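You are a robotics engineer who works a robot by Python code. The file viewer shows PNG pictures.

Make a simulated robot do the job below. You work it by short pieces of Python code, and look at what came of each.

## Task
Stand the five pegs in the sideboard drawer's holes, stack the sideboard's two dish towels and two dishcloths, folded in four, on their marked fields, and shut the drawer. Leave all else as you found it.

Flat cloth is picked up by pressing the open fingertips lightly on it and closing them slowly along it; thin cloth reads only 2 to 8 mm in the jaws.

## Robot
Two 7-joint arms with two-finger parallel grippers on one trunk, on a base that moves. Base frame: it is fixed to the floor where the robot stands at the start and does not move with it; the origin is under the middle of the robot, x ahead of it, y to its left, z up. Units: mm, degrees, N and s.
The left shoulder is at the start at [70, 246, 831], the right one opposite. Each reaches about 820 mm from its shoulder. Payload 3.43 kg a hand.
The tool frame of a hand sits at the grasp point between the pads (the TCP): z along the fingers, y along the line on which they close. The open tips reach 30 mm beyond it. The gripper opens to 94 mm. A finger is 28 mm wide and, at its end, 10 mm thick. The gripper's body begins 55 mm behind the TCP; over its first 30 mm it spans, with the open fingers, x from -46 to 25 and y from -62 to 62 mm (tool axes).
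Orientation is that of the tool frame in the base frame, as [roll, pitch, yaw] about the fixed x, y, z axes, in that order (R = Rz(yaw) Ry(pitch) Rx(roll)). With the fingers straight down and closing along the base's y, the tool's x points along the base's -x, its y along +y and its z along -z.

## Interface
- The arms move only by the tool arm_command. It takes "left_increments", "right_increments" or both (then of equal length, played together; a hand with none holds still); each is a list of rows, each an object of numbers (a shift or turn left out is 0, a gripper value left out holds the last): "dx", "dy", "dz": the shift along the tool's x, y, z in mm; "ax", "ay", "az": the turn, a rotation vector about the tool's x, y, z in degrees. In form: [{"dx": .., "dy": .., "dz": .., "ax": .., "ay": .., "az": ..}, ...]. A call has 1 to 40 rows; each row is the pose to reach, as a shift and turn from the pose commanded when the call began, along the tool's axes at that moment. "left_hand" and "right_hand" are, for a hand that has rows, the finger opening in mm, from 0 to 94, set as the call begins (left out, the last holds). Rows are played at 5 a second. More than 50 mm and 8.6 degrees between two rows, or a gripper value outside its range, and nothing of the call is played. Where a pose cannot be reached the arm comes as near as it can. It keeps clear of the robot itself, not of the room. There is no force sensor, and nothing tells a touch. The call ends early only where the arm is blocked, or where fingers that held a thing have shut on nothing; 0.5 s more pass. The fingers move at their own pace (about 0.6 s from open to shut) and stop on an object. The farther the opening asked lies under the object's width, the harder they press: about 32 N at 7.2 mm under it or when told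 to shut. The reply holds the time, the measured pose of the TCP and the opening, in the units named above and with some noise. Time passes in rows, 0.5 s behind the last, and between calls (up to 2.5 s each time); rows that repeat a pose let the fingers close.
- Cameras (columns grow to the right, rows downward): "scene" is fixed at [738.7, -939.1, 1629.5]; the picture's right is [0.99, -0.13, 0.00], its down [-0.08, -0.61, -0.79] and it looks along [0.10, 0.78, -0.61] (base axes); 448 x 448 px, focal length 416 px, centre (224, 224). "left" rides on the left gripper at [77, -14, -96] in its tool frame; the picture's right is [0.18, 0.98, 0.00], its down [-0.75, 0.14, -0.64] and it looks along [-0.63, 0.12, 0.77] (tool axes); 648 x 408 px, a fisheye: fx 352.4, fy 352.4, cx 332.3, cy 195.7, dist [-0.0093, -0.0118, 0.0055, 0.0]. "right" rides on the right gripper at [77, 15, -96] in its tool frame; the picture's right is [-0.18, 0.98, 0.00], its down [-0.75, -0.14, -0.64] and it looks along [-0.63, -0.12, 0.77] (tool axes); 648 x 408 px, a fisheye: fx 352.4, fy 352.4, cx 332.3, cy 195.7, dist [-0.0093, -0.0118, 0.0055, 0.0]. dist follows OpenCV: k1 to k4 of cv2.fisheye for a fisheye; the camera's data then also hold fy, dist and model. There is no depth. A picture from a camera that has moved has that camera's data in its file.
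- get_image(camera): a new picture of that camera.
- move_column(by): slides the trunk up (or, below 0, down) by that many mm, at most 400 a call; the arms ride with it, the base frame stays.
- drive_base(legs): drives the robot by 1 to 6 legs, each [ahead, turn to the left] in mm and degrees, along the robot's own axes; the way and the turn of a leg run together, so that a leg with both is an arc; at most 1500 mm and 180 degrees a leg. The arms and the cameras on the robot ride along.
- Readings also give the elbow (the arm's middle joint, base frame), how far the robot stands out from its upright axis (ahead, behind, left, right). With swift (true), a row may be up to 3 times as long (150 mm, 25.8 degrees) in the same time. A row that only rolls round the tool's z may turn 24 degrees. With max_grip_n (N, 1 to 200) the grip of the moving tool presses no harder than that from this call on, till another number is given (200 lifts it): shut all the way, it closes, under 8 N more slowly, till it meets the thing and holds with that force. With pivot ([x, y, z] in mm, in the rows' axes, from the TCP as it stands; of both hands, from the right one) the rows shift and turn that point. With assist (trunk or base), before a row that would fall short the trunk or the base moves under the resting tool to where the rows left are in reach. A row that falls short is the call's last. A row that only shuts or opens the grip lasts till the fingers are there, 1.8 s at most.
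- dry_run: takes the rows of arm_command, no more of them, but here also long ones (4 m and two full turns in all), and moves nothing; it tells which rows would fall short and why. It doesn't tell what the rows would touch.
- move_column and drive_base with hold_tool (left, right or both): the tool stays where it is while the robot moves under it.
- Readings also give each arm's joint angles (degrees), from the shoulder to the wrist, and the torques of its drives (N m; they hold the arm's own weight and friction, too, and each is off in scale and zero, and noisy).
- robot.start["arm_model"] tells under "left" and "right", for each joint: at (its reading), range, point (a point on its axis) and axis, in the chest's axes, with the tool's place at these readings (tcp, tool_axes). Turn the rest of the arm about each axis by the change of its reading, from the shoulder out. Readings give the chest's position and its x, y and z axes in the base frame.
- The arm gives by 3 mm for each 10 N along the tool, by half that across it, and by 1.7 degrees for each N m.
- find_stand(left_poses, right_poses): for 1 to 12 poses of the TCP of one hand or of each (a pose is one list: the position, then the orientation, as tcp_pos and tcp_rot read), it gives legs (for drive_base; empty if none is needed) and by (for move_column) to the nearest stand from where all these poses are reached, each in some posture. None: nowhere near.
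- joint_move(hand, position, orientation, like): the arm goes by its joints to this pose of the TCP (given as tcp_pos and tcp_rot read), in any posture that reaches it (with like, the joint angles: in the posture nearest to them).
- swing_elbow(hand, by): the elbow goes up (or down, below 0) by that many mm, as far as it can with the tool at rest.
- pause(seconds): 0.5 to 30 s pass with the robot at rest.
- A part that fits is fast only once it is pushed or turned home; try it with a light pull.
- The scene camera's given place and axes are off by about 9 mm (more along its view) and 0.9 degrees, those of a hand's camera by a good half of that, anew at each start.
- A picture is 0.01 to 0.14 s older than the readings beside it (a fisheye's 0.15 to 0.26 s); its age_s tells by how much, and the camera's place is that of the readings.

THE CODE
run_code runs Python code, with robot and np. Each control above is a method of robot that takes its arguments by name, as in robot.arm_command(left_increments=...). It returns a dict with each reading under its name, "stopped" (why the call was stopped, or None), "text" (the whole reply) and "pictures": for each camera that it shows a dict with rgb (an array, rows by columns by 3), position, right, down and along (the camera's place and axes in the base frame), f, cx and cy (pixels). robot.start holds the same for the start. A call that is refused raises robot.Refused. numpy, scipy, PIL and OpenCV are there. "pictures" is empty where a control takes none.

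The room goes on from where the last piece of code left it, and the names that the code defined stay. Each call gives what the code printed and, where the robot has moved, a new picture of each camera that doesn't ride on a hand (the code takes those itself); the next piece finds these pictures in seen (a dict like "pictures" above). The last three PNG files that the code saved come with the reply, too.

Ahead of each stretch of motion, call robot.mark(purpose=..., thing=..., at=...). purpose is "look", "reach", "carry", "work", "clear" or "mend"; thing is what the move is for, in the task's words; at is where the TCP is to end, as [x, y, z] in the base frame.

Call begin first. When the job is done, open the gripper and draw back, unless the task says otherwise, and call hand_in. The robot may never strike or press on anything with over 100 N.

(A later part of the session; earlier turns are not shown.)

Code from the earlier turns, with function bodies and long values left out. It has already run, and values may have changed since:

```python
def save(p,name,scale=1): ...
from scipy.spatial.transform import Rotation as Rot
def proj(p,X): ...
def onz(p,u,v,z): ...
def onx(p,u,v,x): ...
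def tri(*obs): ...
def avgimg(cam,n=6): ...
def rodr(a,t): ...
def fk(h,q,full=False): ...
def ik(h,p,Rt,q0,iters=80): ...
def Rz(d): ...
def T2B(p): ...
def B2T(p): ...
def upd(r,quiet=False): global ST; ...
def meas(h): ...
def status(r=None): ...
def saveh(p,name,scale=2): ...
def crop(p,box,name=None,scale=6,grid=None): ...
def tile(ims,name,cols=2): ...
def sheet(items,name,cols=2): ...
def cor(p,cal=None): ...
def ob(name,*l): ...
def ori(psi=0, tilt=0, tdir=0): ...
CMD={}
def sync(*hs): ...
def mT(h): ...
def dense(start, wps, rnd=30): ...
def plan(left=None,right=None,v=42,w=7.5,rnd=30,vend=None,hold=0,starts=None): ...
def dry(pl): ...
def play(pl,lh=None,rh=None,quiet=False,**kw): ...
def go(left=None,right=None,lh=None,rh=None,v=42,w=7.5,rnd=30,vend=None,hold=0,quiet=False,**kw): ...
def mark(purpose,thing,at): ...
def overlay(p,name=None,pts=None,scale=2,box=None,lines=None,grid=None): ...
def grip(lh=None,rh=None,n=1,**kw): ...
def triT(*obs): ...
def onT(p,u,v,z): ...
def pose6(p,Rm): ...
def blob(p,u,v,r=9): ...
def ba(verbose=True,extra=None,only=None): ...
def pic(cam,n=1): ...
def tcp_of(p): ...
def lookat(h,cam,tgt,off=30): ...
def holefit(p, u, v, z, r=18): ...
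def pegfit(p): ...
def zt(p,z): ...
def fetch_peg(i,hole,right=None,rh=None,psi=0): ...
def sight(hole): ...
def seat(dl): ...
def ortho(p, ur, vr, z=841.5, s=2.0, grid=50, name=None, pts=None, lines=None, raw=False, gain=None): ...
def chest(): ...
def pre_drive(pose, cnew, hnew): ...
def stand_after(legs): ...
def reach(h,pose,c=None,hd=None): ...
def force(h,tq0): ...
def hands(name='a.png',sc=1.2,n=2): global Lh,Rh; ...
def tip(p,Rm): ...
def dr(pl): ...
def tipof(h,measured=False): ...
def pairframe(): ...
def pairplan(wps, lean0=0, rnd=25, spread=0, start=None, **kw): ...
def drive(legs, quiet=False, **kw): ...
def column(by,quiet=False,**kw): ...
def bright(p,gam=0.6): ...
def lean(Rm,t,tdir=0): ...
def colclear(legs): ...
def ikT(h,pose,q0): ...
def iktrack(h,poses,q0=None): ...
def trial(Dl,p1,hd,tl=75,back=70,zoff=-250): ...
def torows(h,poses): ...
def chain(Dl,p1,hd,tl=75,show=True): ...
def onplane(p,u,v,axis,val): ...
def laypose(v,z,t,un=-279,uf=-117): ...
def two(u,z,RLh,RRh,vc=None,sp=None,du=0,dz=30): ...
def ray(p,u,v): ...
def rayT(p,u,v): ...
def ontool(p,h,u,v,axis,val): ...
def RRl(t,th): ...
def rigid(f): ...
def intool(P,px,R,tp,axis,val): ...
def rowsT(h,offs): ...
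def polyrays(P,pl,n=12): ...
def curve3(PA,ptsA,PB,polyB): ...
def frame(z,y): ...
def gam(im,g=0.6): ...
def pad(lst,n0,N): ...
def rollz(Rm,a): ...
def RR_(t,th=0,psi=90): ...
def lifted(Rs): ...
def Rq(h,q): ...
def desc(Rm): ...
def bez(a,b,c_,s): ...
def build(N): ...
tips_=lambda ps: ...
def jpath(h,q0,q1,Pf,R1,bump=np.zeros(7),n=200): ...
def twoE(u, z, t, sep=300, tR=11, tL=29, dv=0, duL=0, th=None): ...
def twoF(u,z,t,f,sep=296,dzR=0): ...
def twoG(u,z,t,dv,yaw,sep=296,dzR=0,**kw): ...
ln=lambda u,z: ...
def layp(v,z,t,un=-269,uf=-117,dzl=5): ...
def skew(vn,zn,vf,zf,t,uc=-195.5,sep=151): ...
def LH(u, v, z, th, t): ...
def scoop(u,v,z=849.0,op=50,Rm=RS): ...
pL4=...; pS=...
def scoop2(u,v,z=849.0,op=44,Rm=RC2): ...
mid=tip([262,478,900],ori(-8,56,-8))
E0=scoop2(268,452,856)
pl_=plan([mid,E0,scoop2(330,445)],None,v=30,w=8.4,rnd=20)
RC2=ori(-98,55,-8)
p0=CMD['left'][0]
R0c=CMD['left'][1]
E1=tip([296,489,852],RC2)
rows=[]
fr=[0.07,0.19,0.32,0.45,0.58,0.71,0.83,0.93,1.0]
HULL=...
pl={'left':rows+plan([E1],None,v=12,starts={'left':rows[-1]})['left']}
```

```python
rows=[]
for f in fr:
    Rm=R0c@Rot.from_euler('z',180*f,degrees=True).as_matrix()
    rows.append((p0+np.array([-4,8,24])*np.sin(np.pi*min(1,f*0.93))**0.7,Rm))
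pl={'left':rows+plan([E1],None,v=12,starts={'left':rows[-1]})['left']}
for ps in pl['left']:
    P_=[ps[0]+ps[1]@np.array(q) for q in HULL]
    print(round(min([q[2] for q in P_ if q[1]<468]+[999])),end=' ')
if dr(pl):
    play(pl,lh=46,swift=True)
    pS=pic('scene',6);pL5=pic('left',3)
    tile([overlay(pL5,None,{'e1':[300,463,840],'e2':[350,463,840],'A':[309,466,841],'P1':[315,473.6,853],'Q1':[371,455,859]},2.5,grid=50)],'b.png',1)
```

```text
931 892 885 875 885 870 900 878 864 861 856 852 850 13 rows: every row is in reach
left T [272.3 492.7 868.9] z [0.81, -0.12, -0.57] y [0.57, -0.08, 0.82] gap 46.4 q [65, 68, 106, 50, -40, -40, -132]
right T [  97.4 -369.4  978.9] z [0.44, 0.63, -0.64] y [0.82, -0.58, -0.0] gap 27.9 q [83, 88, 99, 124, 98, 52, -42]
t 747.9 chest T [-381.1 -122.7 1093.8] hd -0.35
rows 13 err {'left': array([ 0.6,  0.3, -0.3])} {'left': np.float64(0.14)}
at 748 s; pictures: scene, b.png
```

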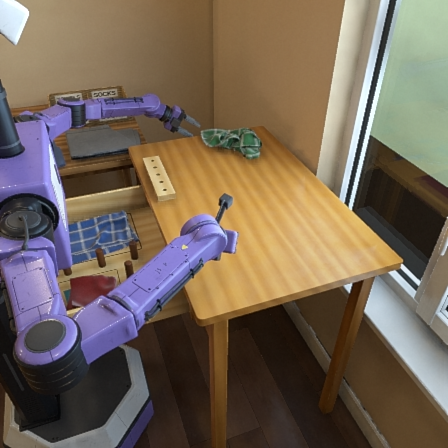

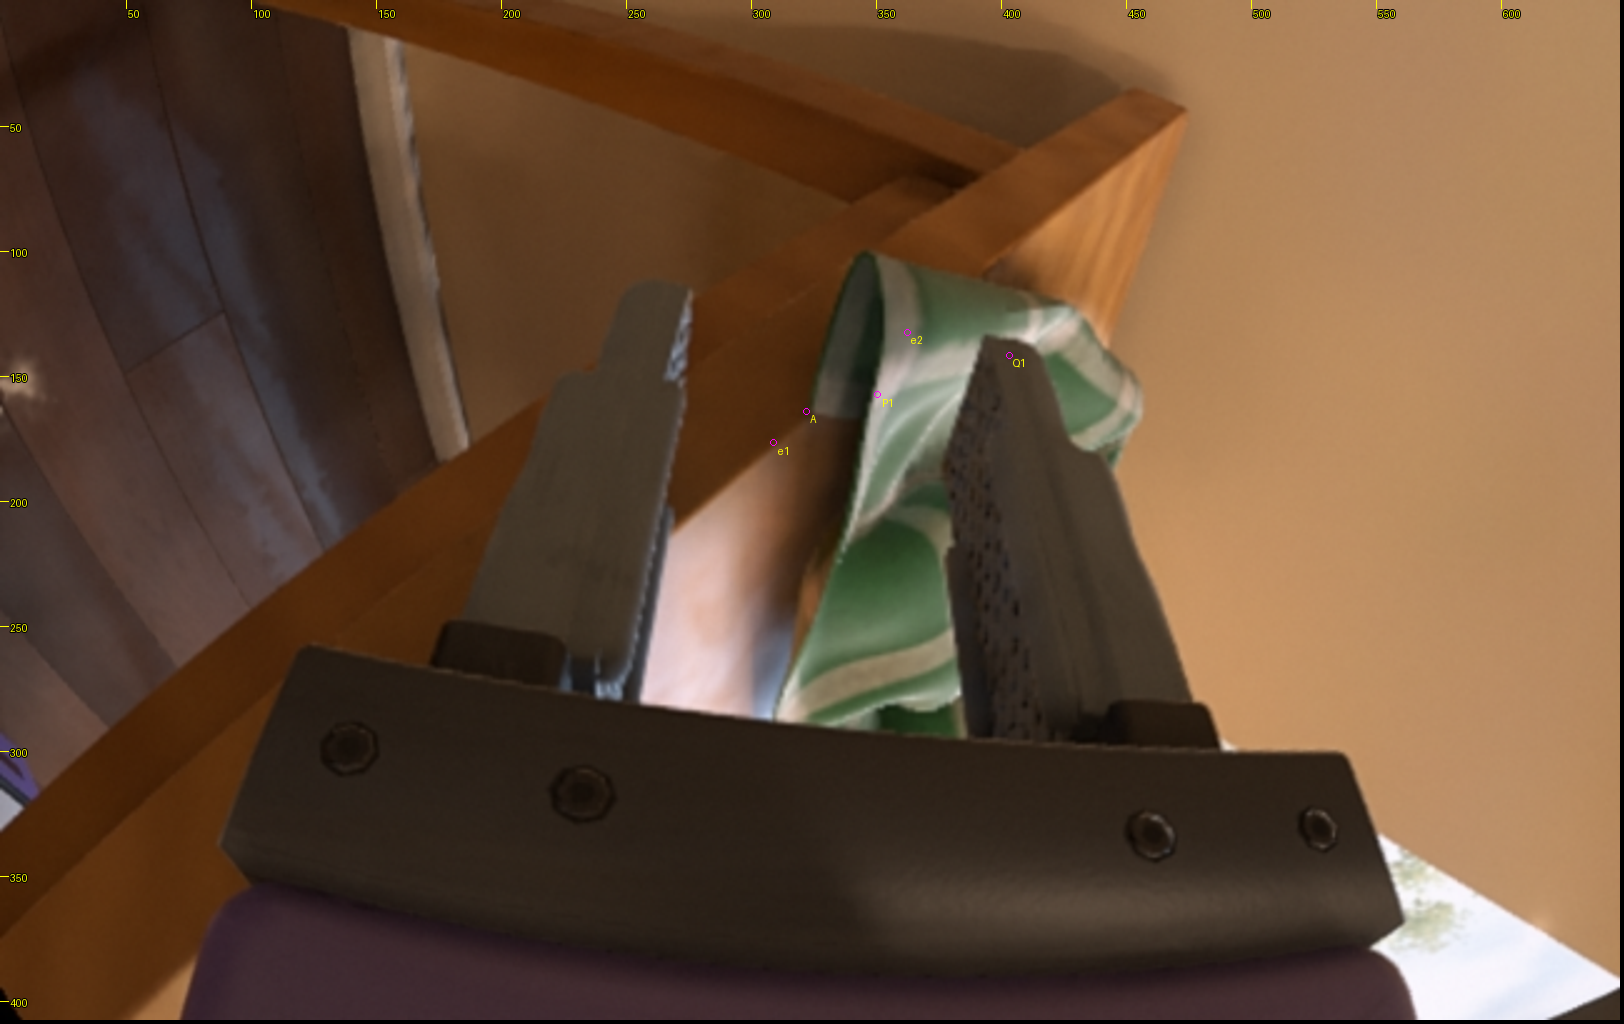

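```python
print('A',triT((pL4,336,79),(pL5,324,165.5)),'fold',triT((pL4,314,125),(pL5,345,100)),'P1',triT((pL4,301,93),(pL5,356,145)))
curve3(pL4,[(308,110),(310,90),(315,65),(320,40),(328,8)],pL5,[(349,103),(353,125),(351,145),(346,175),(339,210),(327,245),(312,285)])
print('tuck');curve3(pL4,[(320,120),(328,100)],pL5,[(341,103),(332,130),(324,165)])
tile([gam(crop(pL4,(230,0,350,135),None,7,10),0.7),gam(crop(pL5,(300,90,420,225),None,7,10),0.6)],'a.png',2)
```

```text
A (array([308.3, 466.1, 842.1]), [0.5, 0.5]) fold (array([324.4, 496.3, 839.7]), [0.0, 0.0]) P1 (array([321.9, 476.3, 851.2]), [0.0, 0.0])
(308, 110) [327.2 488.2 842.6] [0.0, 0.0] [351. 114.]
(310, 90) [306.8 469.8 856.4] [0.0, 0.0] [346. 175.]
(315, 65) [300.5 456.6 859.4] [0.1, 0.1] [340.2 204.2]
(320, 40) [298.1 445.5 859.7] [0.1, 0.1] [335.  221.7]
(328, 8) [296.  432.1 859.1] [0.0, 0.0] [329.  239.2]
tuck
(320, 120) [319.6 491.6 839.7] [0.0, 0.0] [338. 112.]
(328, 100) [312.8 478.1 841.2] [0.0, 0.0] [329.3 141.7]
at 748 s; pictures: a.png
```

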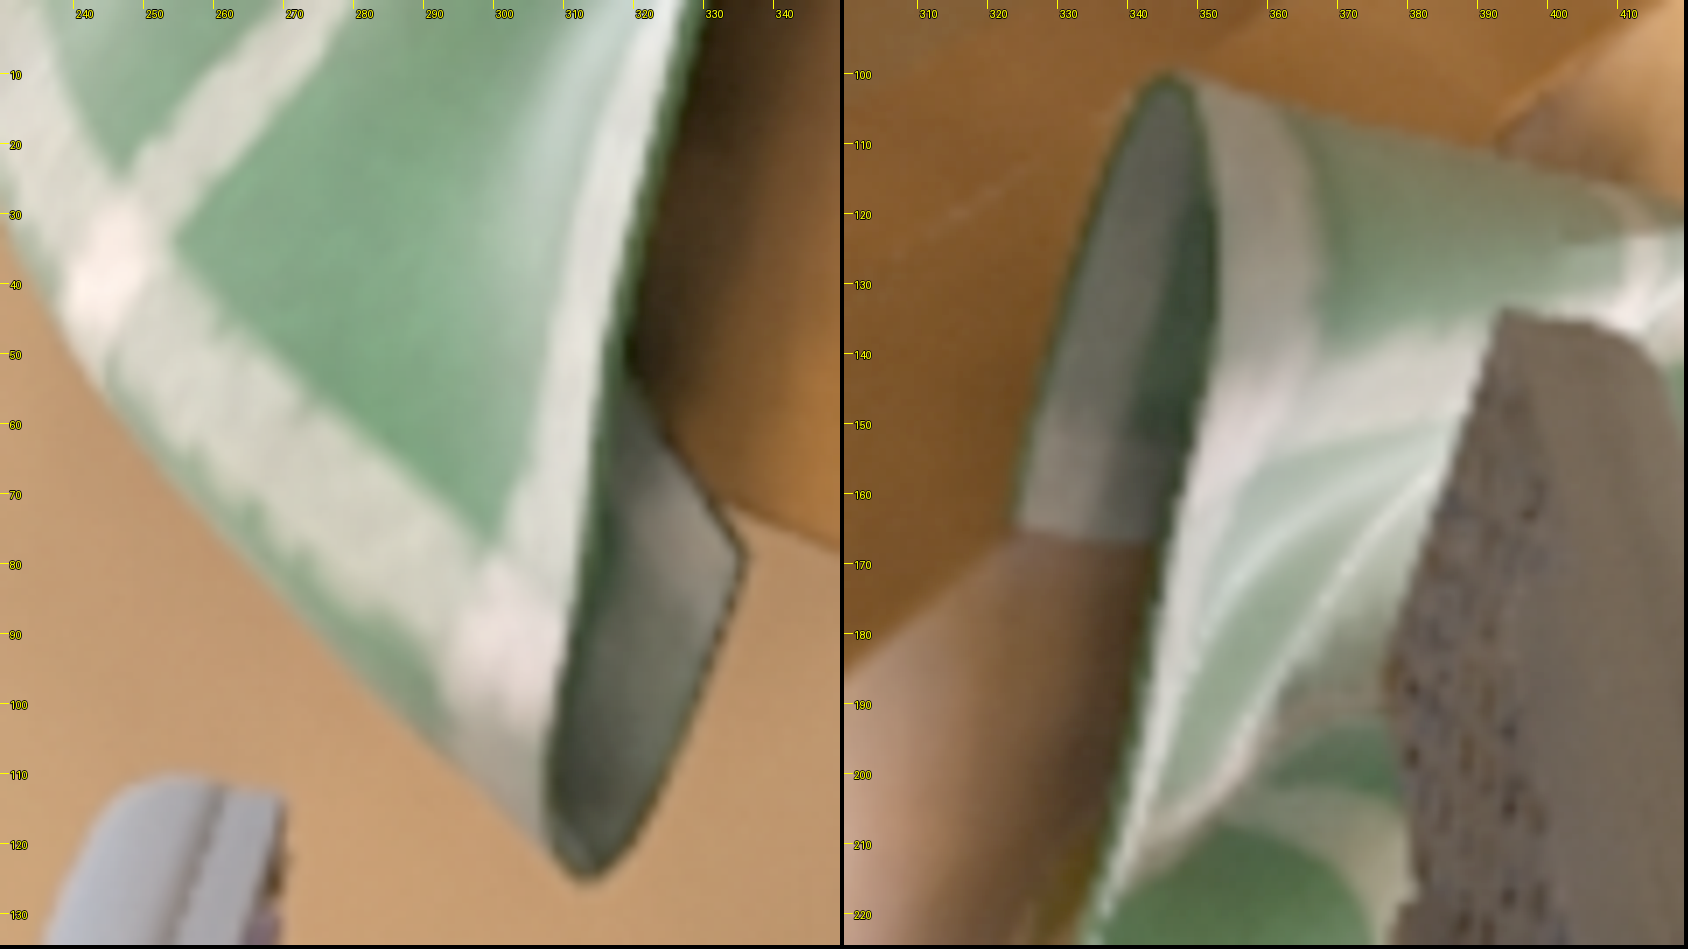

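```python
RC3=ori(-94,53,-4)
E2=tip([346,483,843],RC3)
pl=plan([tip([318,486,848],RC3),E2],None,v=14,rnd=8)
if dr(pl):
    mark('reach','green dish towel',E2[0])
    play(pl)
    pa=pic('left',2)
    grip(lh=0,n=4,max_grip_n=200)
    pS=pic('scene',6);pb=pic('left',2)
    tile([gam(crop(pa,(200,50,480,310),None,3.3),0.7),gam(crop(pb,(200,50,480,310),None,3.3),0.7)],'b.png',2)
```

```text
6 rows: every row is in reach
left T [322.  484.7 860.7] z [0.8, -0.05, -0.6] y [0.6, -0.04, 0.8] gap 46.4 q [70, 52, 107, 29, -48, -43, -129]
right T [  97.3 -369.4  979. ] z [0.44, 0.63, -0.64] y [0.82, -0.58, -0.0] gap 27.9 q [83, 88, 99, 124, 98, 53, -42]
t 749.7 chest T [-381.1 -122.6 1093.4] hd -0.35
rows 6 err {'left': array([-0.1,  0. , -0.4])} {'left': np.float64(0.1)}
left T [322.4 484.6 860.5] z [0.8, -0.06, -0.6] y [0.6, -0.04, 0.8] gap 5.7 q [70, 52, 107, 29, -47, -43, -129]
right T [  97.4 -369.5  978.9] z [0.44, 0.63, -0.64] y [0.82, -0.58, -0.0] gap 27.9 q [83, 88, 99, 124, 98, 53, -42]
t 751.2 chest T [-381.1 -122.8 1093.4] hd -0.35
rows 4 err {'left': array([ 0.3, -0.1, -0.6])} {'left': np.float64(0.0)}
at 751 s; pictures: scene, b.png
```

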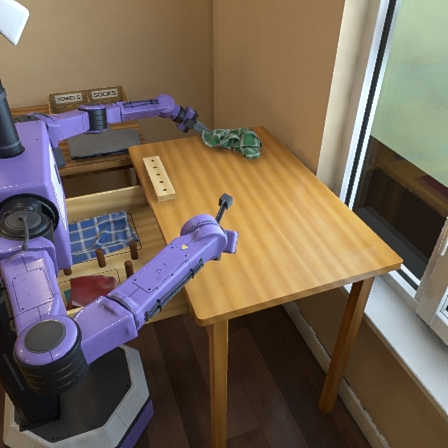

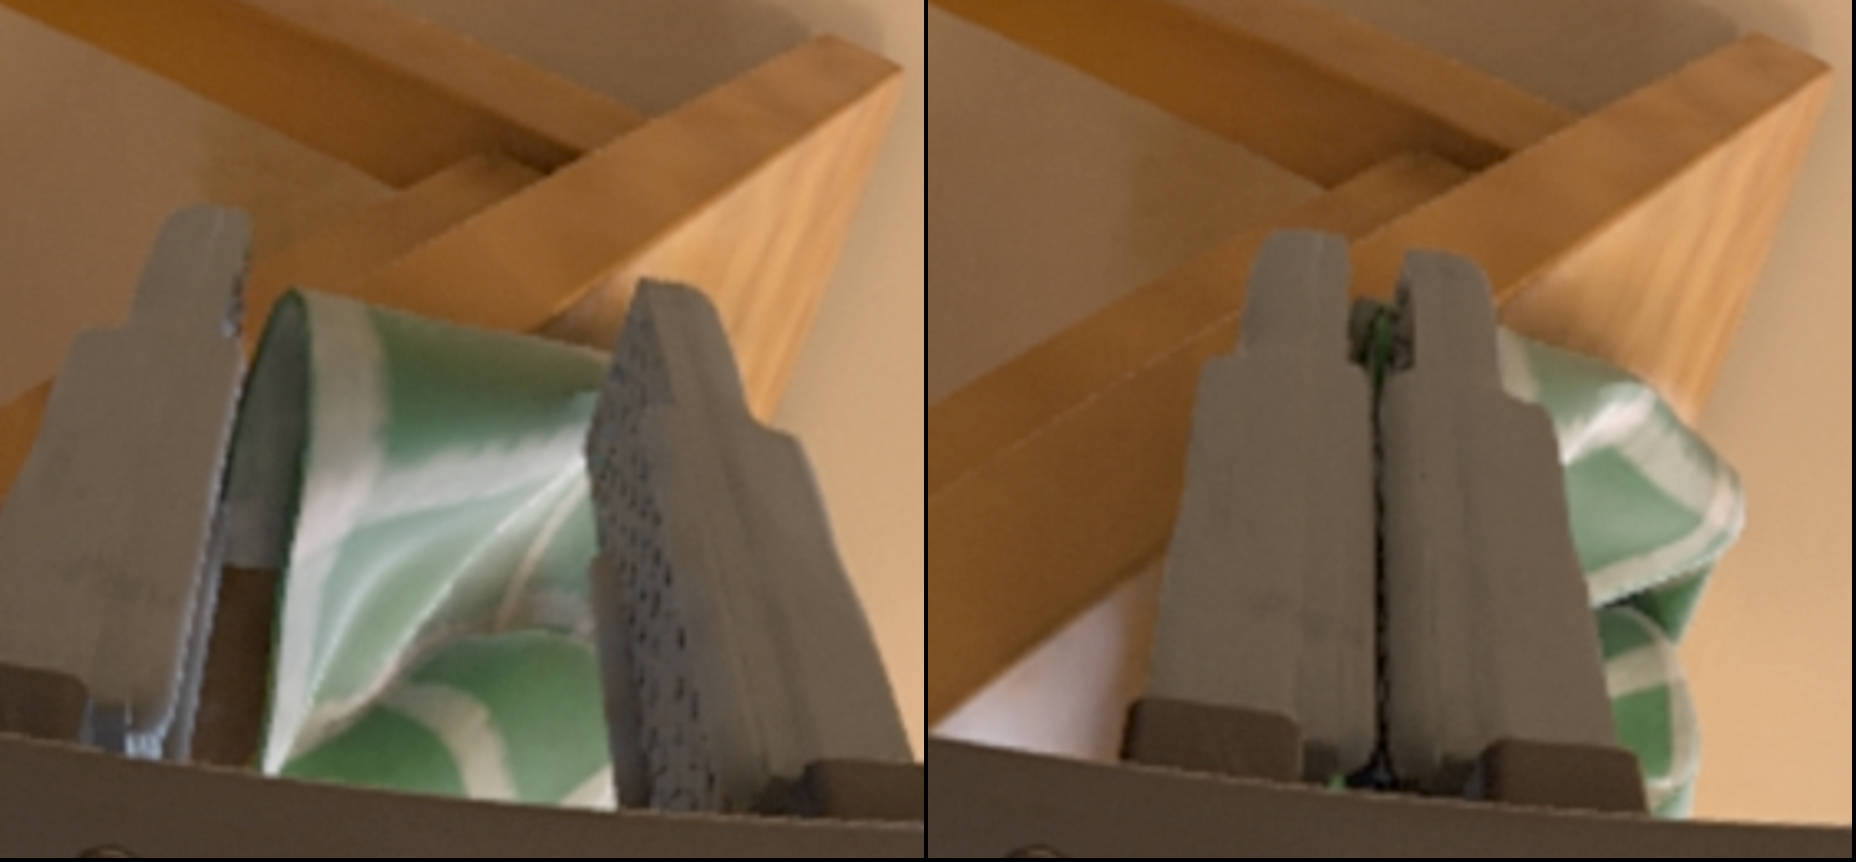

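```python
L1=tip([340,440,905],ori(-94,52,-4));L2=tip([335,330,1060],ori(-90,48,0))
pl=plan([L1,L2],None,v=34,rnd=40)
if dr(pl):
    mark('carry','green dish towel',[240,60,1450])
    play(pl,quiet=True)
    column(160,quiet=True)
    L3=tip([300,230,1370],ori(-90,42,0));L4=tip([245,70,1435],ori(-90,38,0))
    pl=plan([L3,L4],None,v=34,rnd=60)
    if dr(pl): play(pl)
    pS=pic('scene',6);pR=pic('right',2);pL=pic('left',2)
    gam(crop(pS,(130,0,300,240),None,6,10),0.7).save('a.png')
    tile([gam(pL['rgb'],0.8),gam(pR['rgb'],0.8)],'b.png',2)
```

```text
10 rows: every row is in reach
13 rows: every row is in reach
left T [ 226.3   67.8 1457.9] z [0.62, -0.0, -0.78] y [0.78, -0.0, 0.62] gap 5.7 q [130, 32, 90, 68, -53, -112, -16]
right T [  97.3 -369.5 1139.2] z [0.44, 0.63, -0.64] y [0.82, -0.58, -0.0] gap 27.9 q [84, 88, 98, 124, 98, 53, -42]
t 761.9 chest T [-381.2 -123.1 1253.4] hd -0.35
rows 13 err {'left': array([-0.3, -2.2, -0.7])} {'left': np.float64(0.55)}
at 762 s; pictures: scene, a.png, b.png
```

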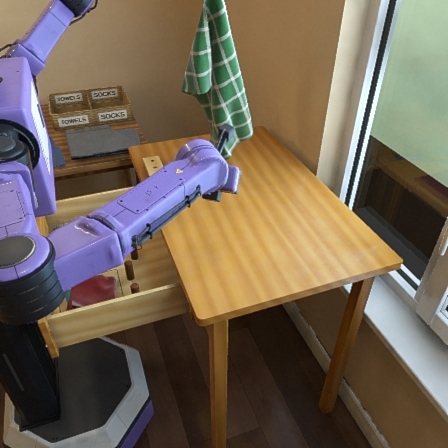

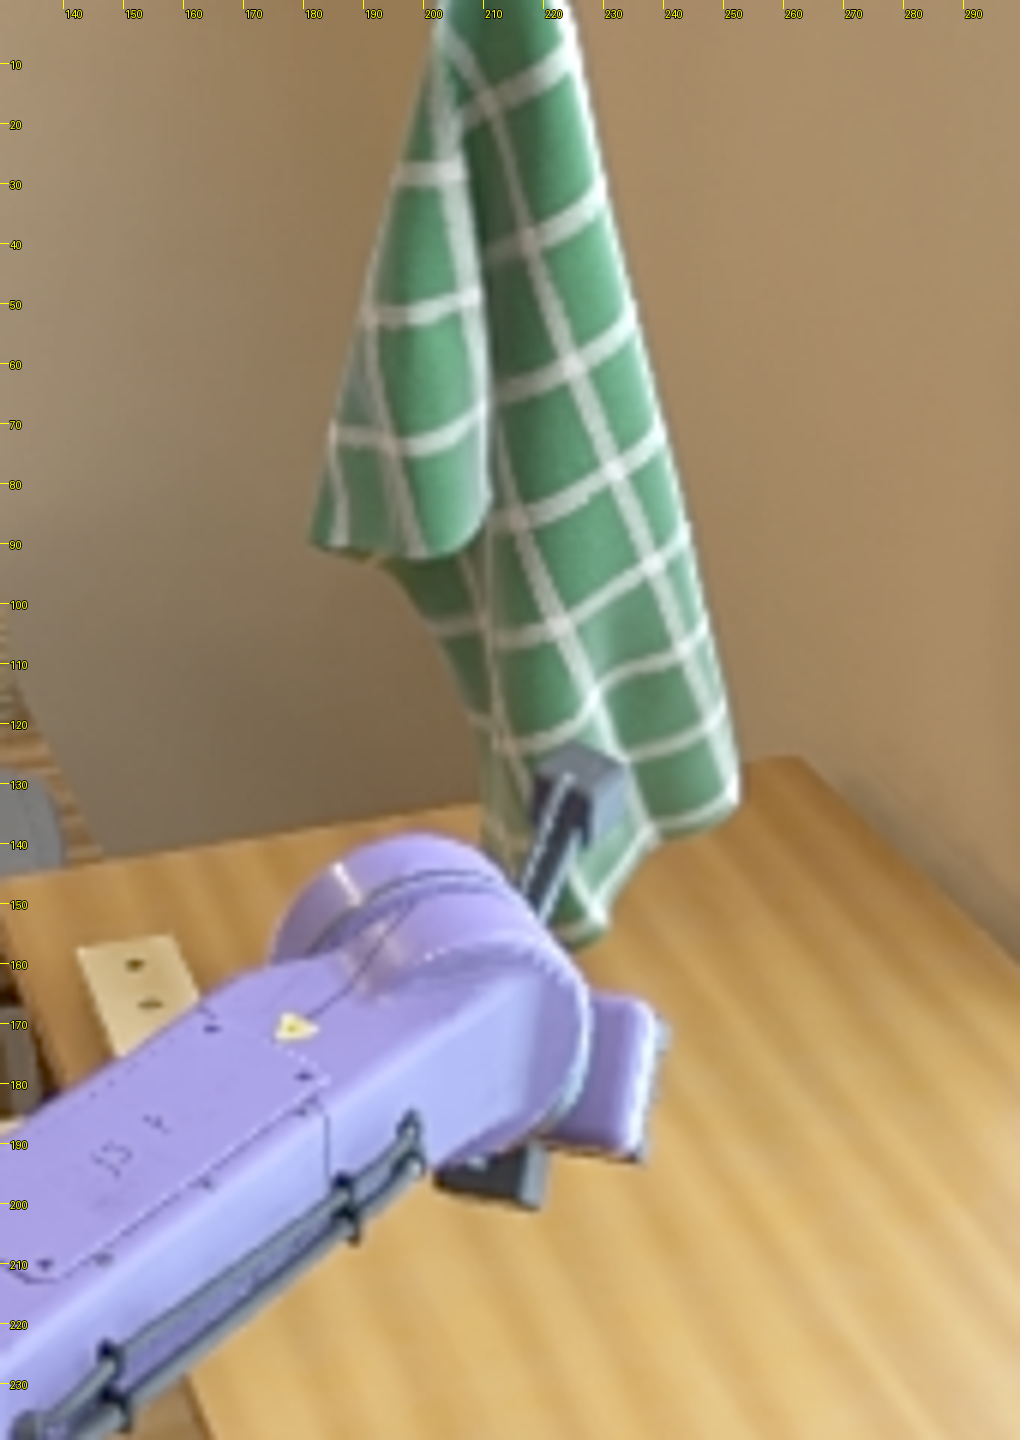

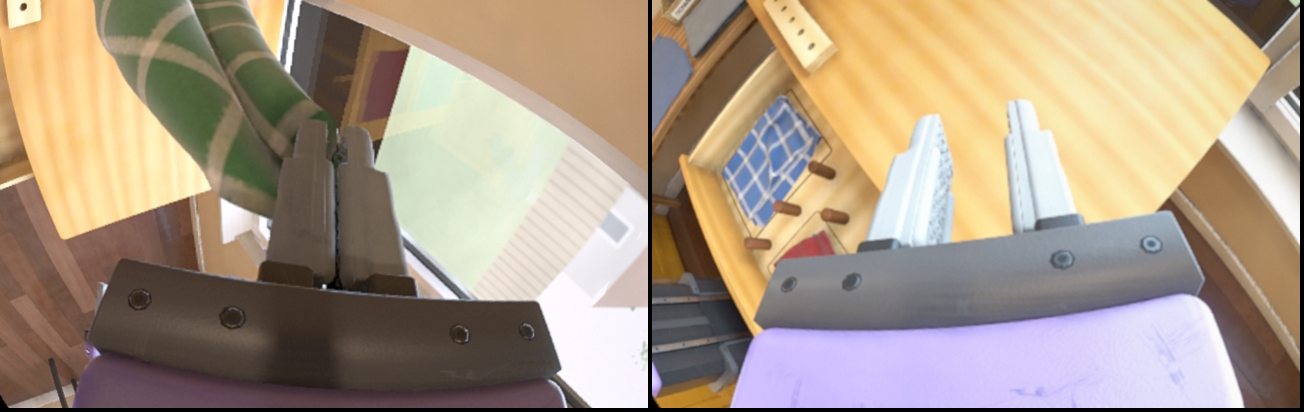

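```python
def yawR(R_,a): return Rz(a)@R_
RL1=frame(np.array([0.42,-0.42,-0.80]),np.array([0.0,-1,0.0]))
print(np.round(RL1.T,2))
L5=tip([255,-105,1425],RL1)
L6=tip([215,-115,1350],RL1);L7=tip([135,-125,1295],RL1)
RV=tip([105,-370,1090],ori(-90,76,90))
print(np.round(RV[1].T,2))
pl=plan([tip([250,-10,1437],Rz(-45)@ori(-90,38,0)),L5,L6,L7],[RV],v=26,w=6,rnd=40)
dr(pl);print(iktrack('left',pl['left'])[::4],iktrack('right',pl['right'])[::4])
```

```text
[[ 0.9  0.   0.5]
 [-0.2 -0.9  0.4]
 [ 0.4 -0.4 -0.8]]
[[-0.   0.2  1. ]
 [ 1.   0.   0. ]
 [ 0.   1.  -0.2]]
25 rows: every row is in reach
[([130, 31, 91, 68, -52, -111, -19], 0), ([124, 29, 99, 63, -48, -108, -42], 0), ([120, 23, 106, 52, -41, -111, -65], 0), ([118, 16, 109, 49, -46, -111, -86], 0), ([116, 13, 112, 50, -50, -110, -107], 0), ([108, 26, 109, 83, -56, -100, -94], 0), ([106, 33, 108, 102, -58, -96, -84], 0)] [([83, 88, 98, 124, 100, 52, -44], 0), ([81, 88, 97, 119, 112, 52, -60], 0), ([79, 87, 96, 114, 124, 55, -77], 0), ([77, 85, 95, 109, 132, 61, -92], 0), ([75, 82, 94, 102, 137, 69, -105], 0), ([73, 78, 94, 96, 140, 78, -117], 0), ([72, 75, 94, 91, 140, 85, -125], 0)]
at 764 s; pictures: scene
```

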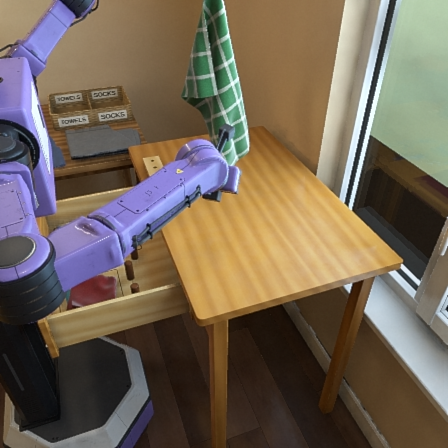

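```python
mark('carry','green dish towel',L7[0])
play(pl)
pS=pic('scene',4);pR=pic('right',2);pL=pic('left',2)
gam(crop(pS,(130,20,300,260),None,6,10),0.7).save('a.png')
tile([gam(overlay(pL,None,None,1.5,grid=50),0.8),gam(overlay(pR,None,None,1.5,grid=50),0.8)],'b.png',2)
```

```text
left T [ 122.9 -113.2 1317.7] z [0.42, -0.42, -0.8] y [-0.2, -0.91, 0.37] gap 5.7 q [106, 33, 108, 102, -59, -97, -84]
right T [ 106.  -400.1 1097.2] z [0.0, 0.97, -0.24] y [1.0, -0.0, 0.01] gap 27.9 q [70, 75, 96, 90, 139, 86, -125]
t 770.0 chest T [-380.8 -122.9 1253.1] hd -0.35
rows 25 err {'left': array([ 0.5, -0.9, -1.4]), 'right': array([ 1. , -1. , -0.1])} {'left': np.float64(0.23), 'right': np.float64(0.32)}
at 770 s; pictures: scene, a.png, b.png
```

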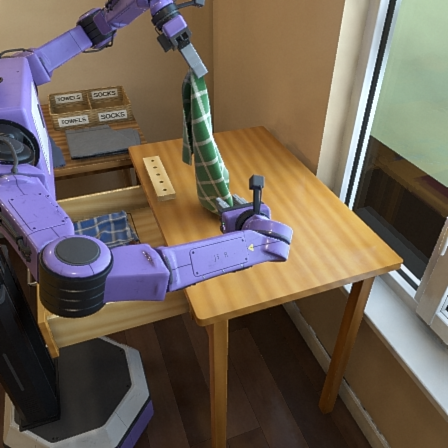

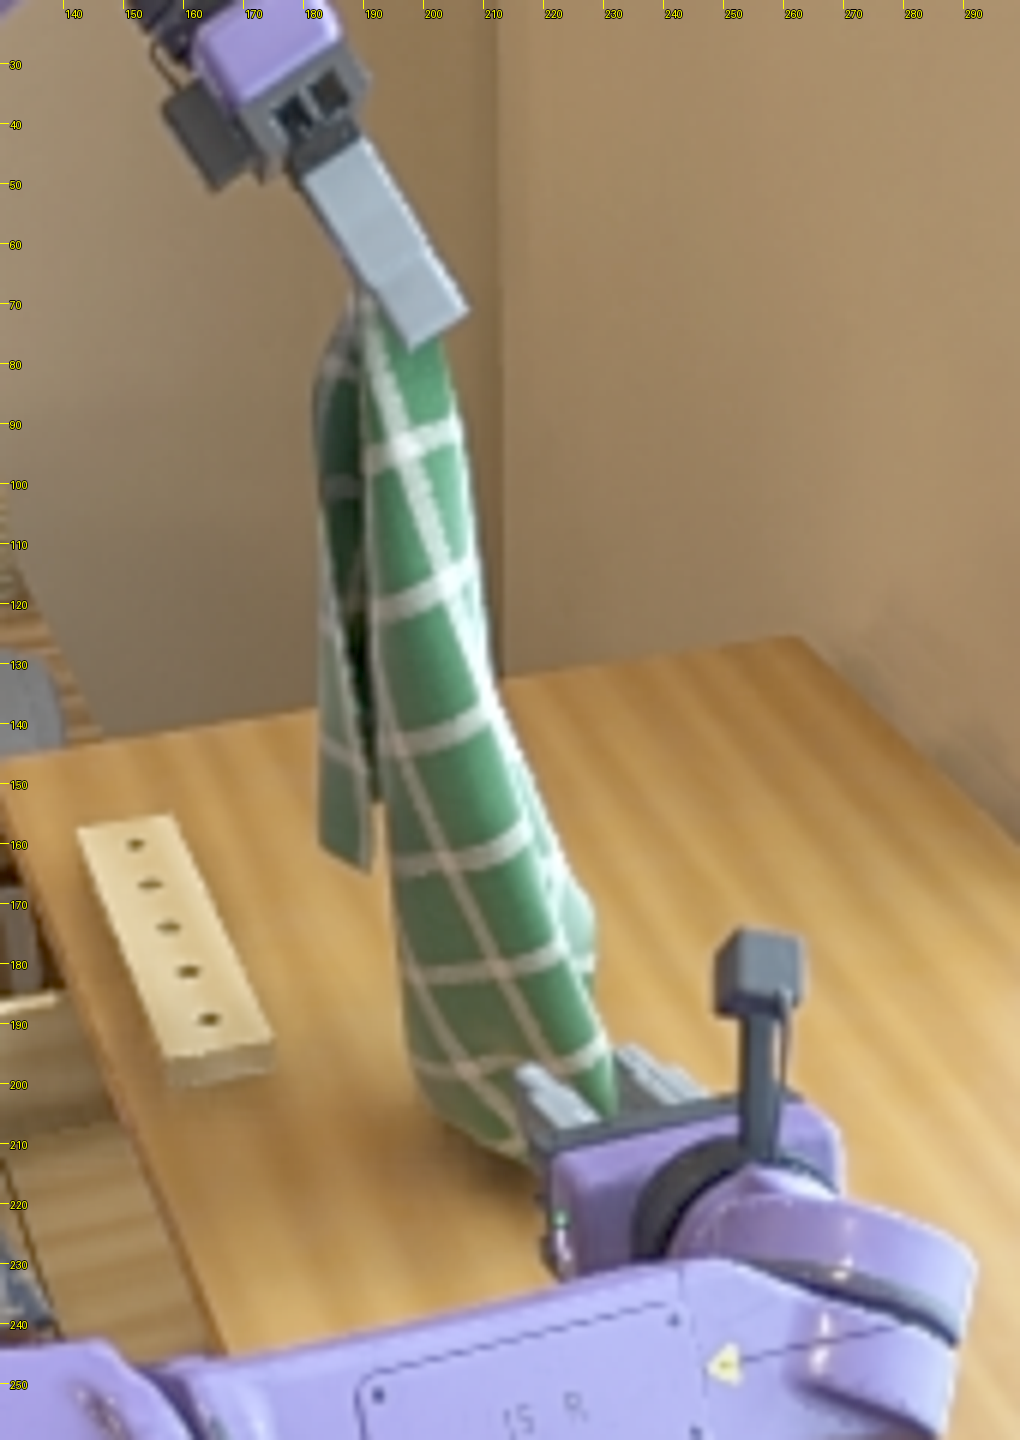

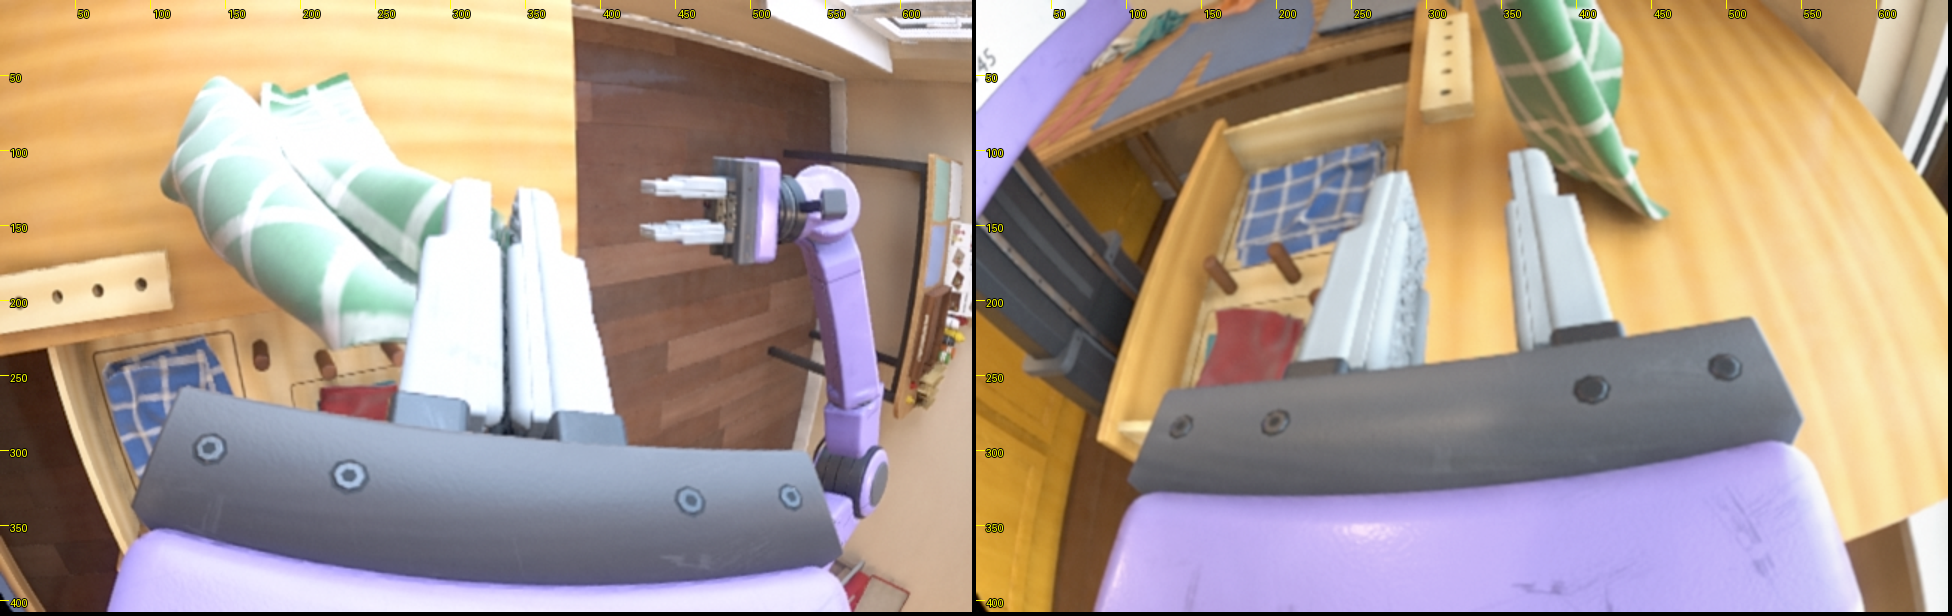

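```python
for v in (-40,-75,-110):
    r0=B2T(cor(pS)['position']);q=onT(pS,191,165,900);d=(q-r0)/np.linalg.norm(q-r0);X=r0+d*((v-r0[1])/d[1]);print(np.round(X),np.linalg.norm(X-tipof('left')))
L8=tip([78,-135,1262],RL1)
RV2=tip([45,-255,975],ori(-100,78,80))
pl=plan([L8],[tip([80,-350,1040],ori(-94,77,86)),RV2],v=22,rnd=40)
if dr(pl):
    mark('reach','green dish towel',RV2[0])
    play(pl)
    pS=pic('scene',4);pR=pic('right',2);pL=pic('left',2)
    gam(crop(pS,(120,40,290,280),None,6,10),0.7).save('a.png')
    tile([gam(overlay(pL,None,None,1.5,grid=50),0.8),gam(overlay(pR,None,None,1.5,grid=50),0.8)],'b.png',2)
```

```text
[ 121.  -40. 1001.] 306.28621926922676
[ 111.  -75. 1022.] 278.7544355669453
[ 101. -110. 1043.] 255.128664900497
11 rows: every row is in reach
left T [  65.8 -123.1 1284.3] z [0.42, -0.42, -0.8] y [-0.2, -0.91, 0.37] gap 5.7 q [105, 36, 107, 115, -62, -94, -74]
right T [  40.8 -284.7  981.4] z [0.17, 0.96, -0.2] y [0.98, -0.17, 0.0] gap 27.9 q [54, 74, 90, 110, 162, 46, -133]
t 775.1 chest T [-381.  -122.8 1253.2] hd -0.35
rows 11 err {'left': array([ 0.5, -0.7, -1.8]), 'right': array([ 0.9, -0.8,  0.2])} {'left': np.float64(0.23), 'right': np.float64(0.33)}
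at 775 s; pictures: scene, a.png, b.png
```

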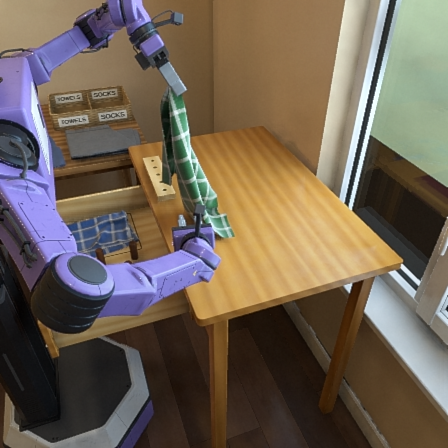

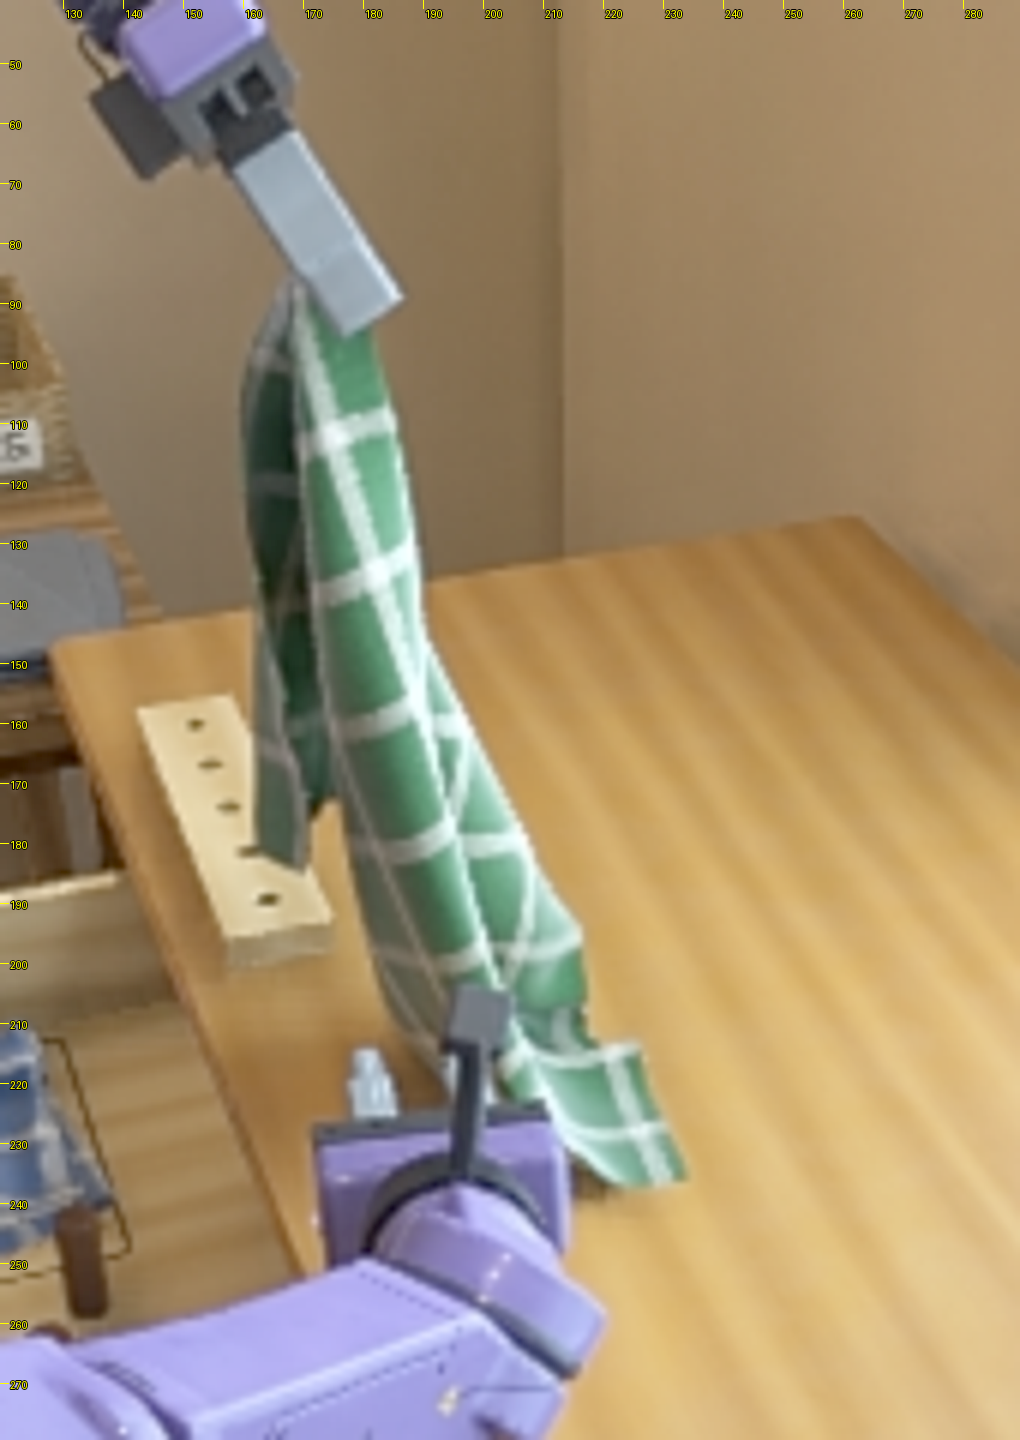

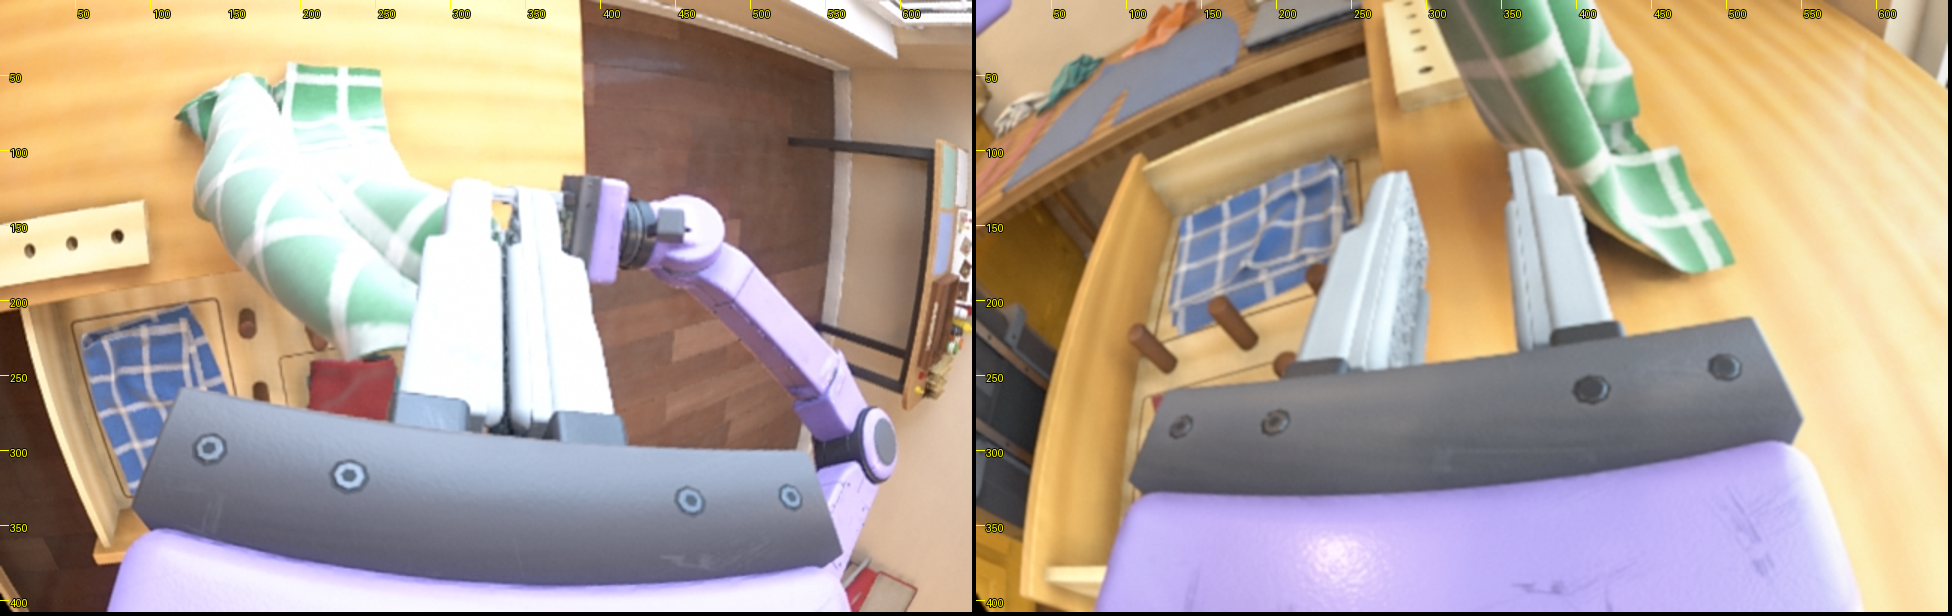

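```python
r0=B2T(cor(pS)['position']);q=onT(pS,170,184.3,900);d=(q-r0)/np.linalg.norm(q-r0)
for v in (-20,-50,-80,-110):
    X=r0+d*((v-r0[1])/d[1]);print(np.round(X),np.linalg.norm(X-tipof('left')))
for az,tl_ in ((88,84),(92,82),(96,80)):
    RV3=tip([44,-165,975],ori(az-180,tl_,az));RE=tip([52,-30,980],ori(az-180,tl_,az))
    pl=plan(None,[RV3,RE],v=22);print(az);dr(pl);print(iktrack('right',pl['right'])[::3])
```

```text
[ 56. -20. 935.] 347.0477528994346
[ 50. -50. 955.] 320.20787928090004
[ 44. -80. 974.] 295.3743206903624
[  37. -110.  993.] 273.09495217178915
88
13 rows: every row is in reach
[([54, 72, 90, 110, 162, 45, -132], 0), ([54, 62, 90, 106, 162, 46, -133], 0), ([54, 53, 91, 104, 162, 40, -130], 0), ([54, 44, 91, 101, 162, 33, -125], 0), ([54, 38, 91, 99, 162, 29, -123], 0)]
92
13 rows: every row is in reach
[([54, 72, 90, 110, 161, 46, -132], 0), ([56, 62, 89, 105, 158, 48, -130], 0), ([57, 52, 88, 101, 157, 45, -127], 0), ([58, 43, 88, 99, 158, 37, -122], 0), ([59, 37, 88, 97, 159, 33, -120], 0)]
96
13 rows: every row is in reach
[([55, 72, 90, 109, 160, 46, -131], 0), ([59, 60, 88, 103, 154, 51, -128], 0), ([60, 50, 87, 99, 152, 49, -124], 0), ([61, 41, 87, 97, 153, 42, -119], 0), ([62, 35, 86, 94, 154, 38, -117], 0)]
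at 778 s; pictures: scene
```

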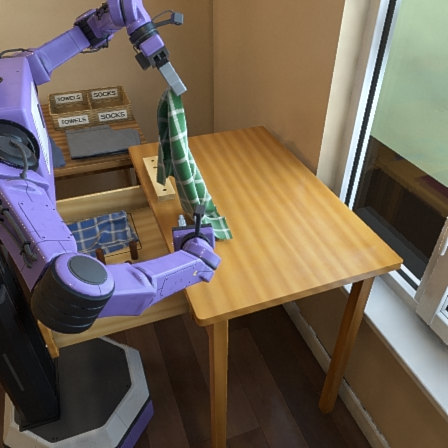

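```python
RV3=tip([28,-170,978],ori(92-180,83,92))
pl=plan(None,[RV3],v=24)
if dr(pl):
    play(pl,rh=30)
    pS=pic('scene',4);pR=pic('right',2);pL=pic('left',2)
    gam(crop(pS,(130,70,220,220),None,9,10),0.7).save('a.png')
    tile([gam(overlay(pR,None,None,2.5,grid=50),0.8)],'b.png',2)
```

```text
6 rows: every row is in reach
left T [  65.9 -123.3 1284.2] z [0.42, -0.42, -0.8] y [-0.2, -0.91, 0.37] gap 5.7 q [105, 36, 107, 115, -62, -94, -74]
right T [  30.1 -200.   981.8] z [-0.03, 0.99, -0.12] y [1.0, 0.03, 0.0] gap 30.8 q [46, 59, 100, 105, 149, 51, -126]
t 782.0 chest T [-380.9 -122.9 1253.2] hd -0.35
rows 6 err {'right': array([ 1. , -0.2,  0.1])} {'right': np.float64(0.35)}
at 782 s; pictures: scene, a.png, b.png
```

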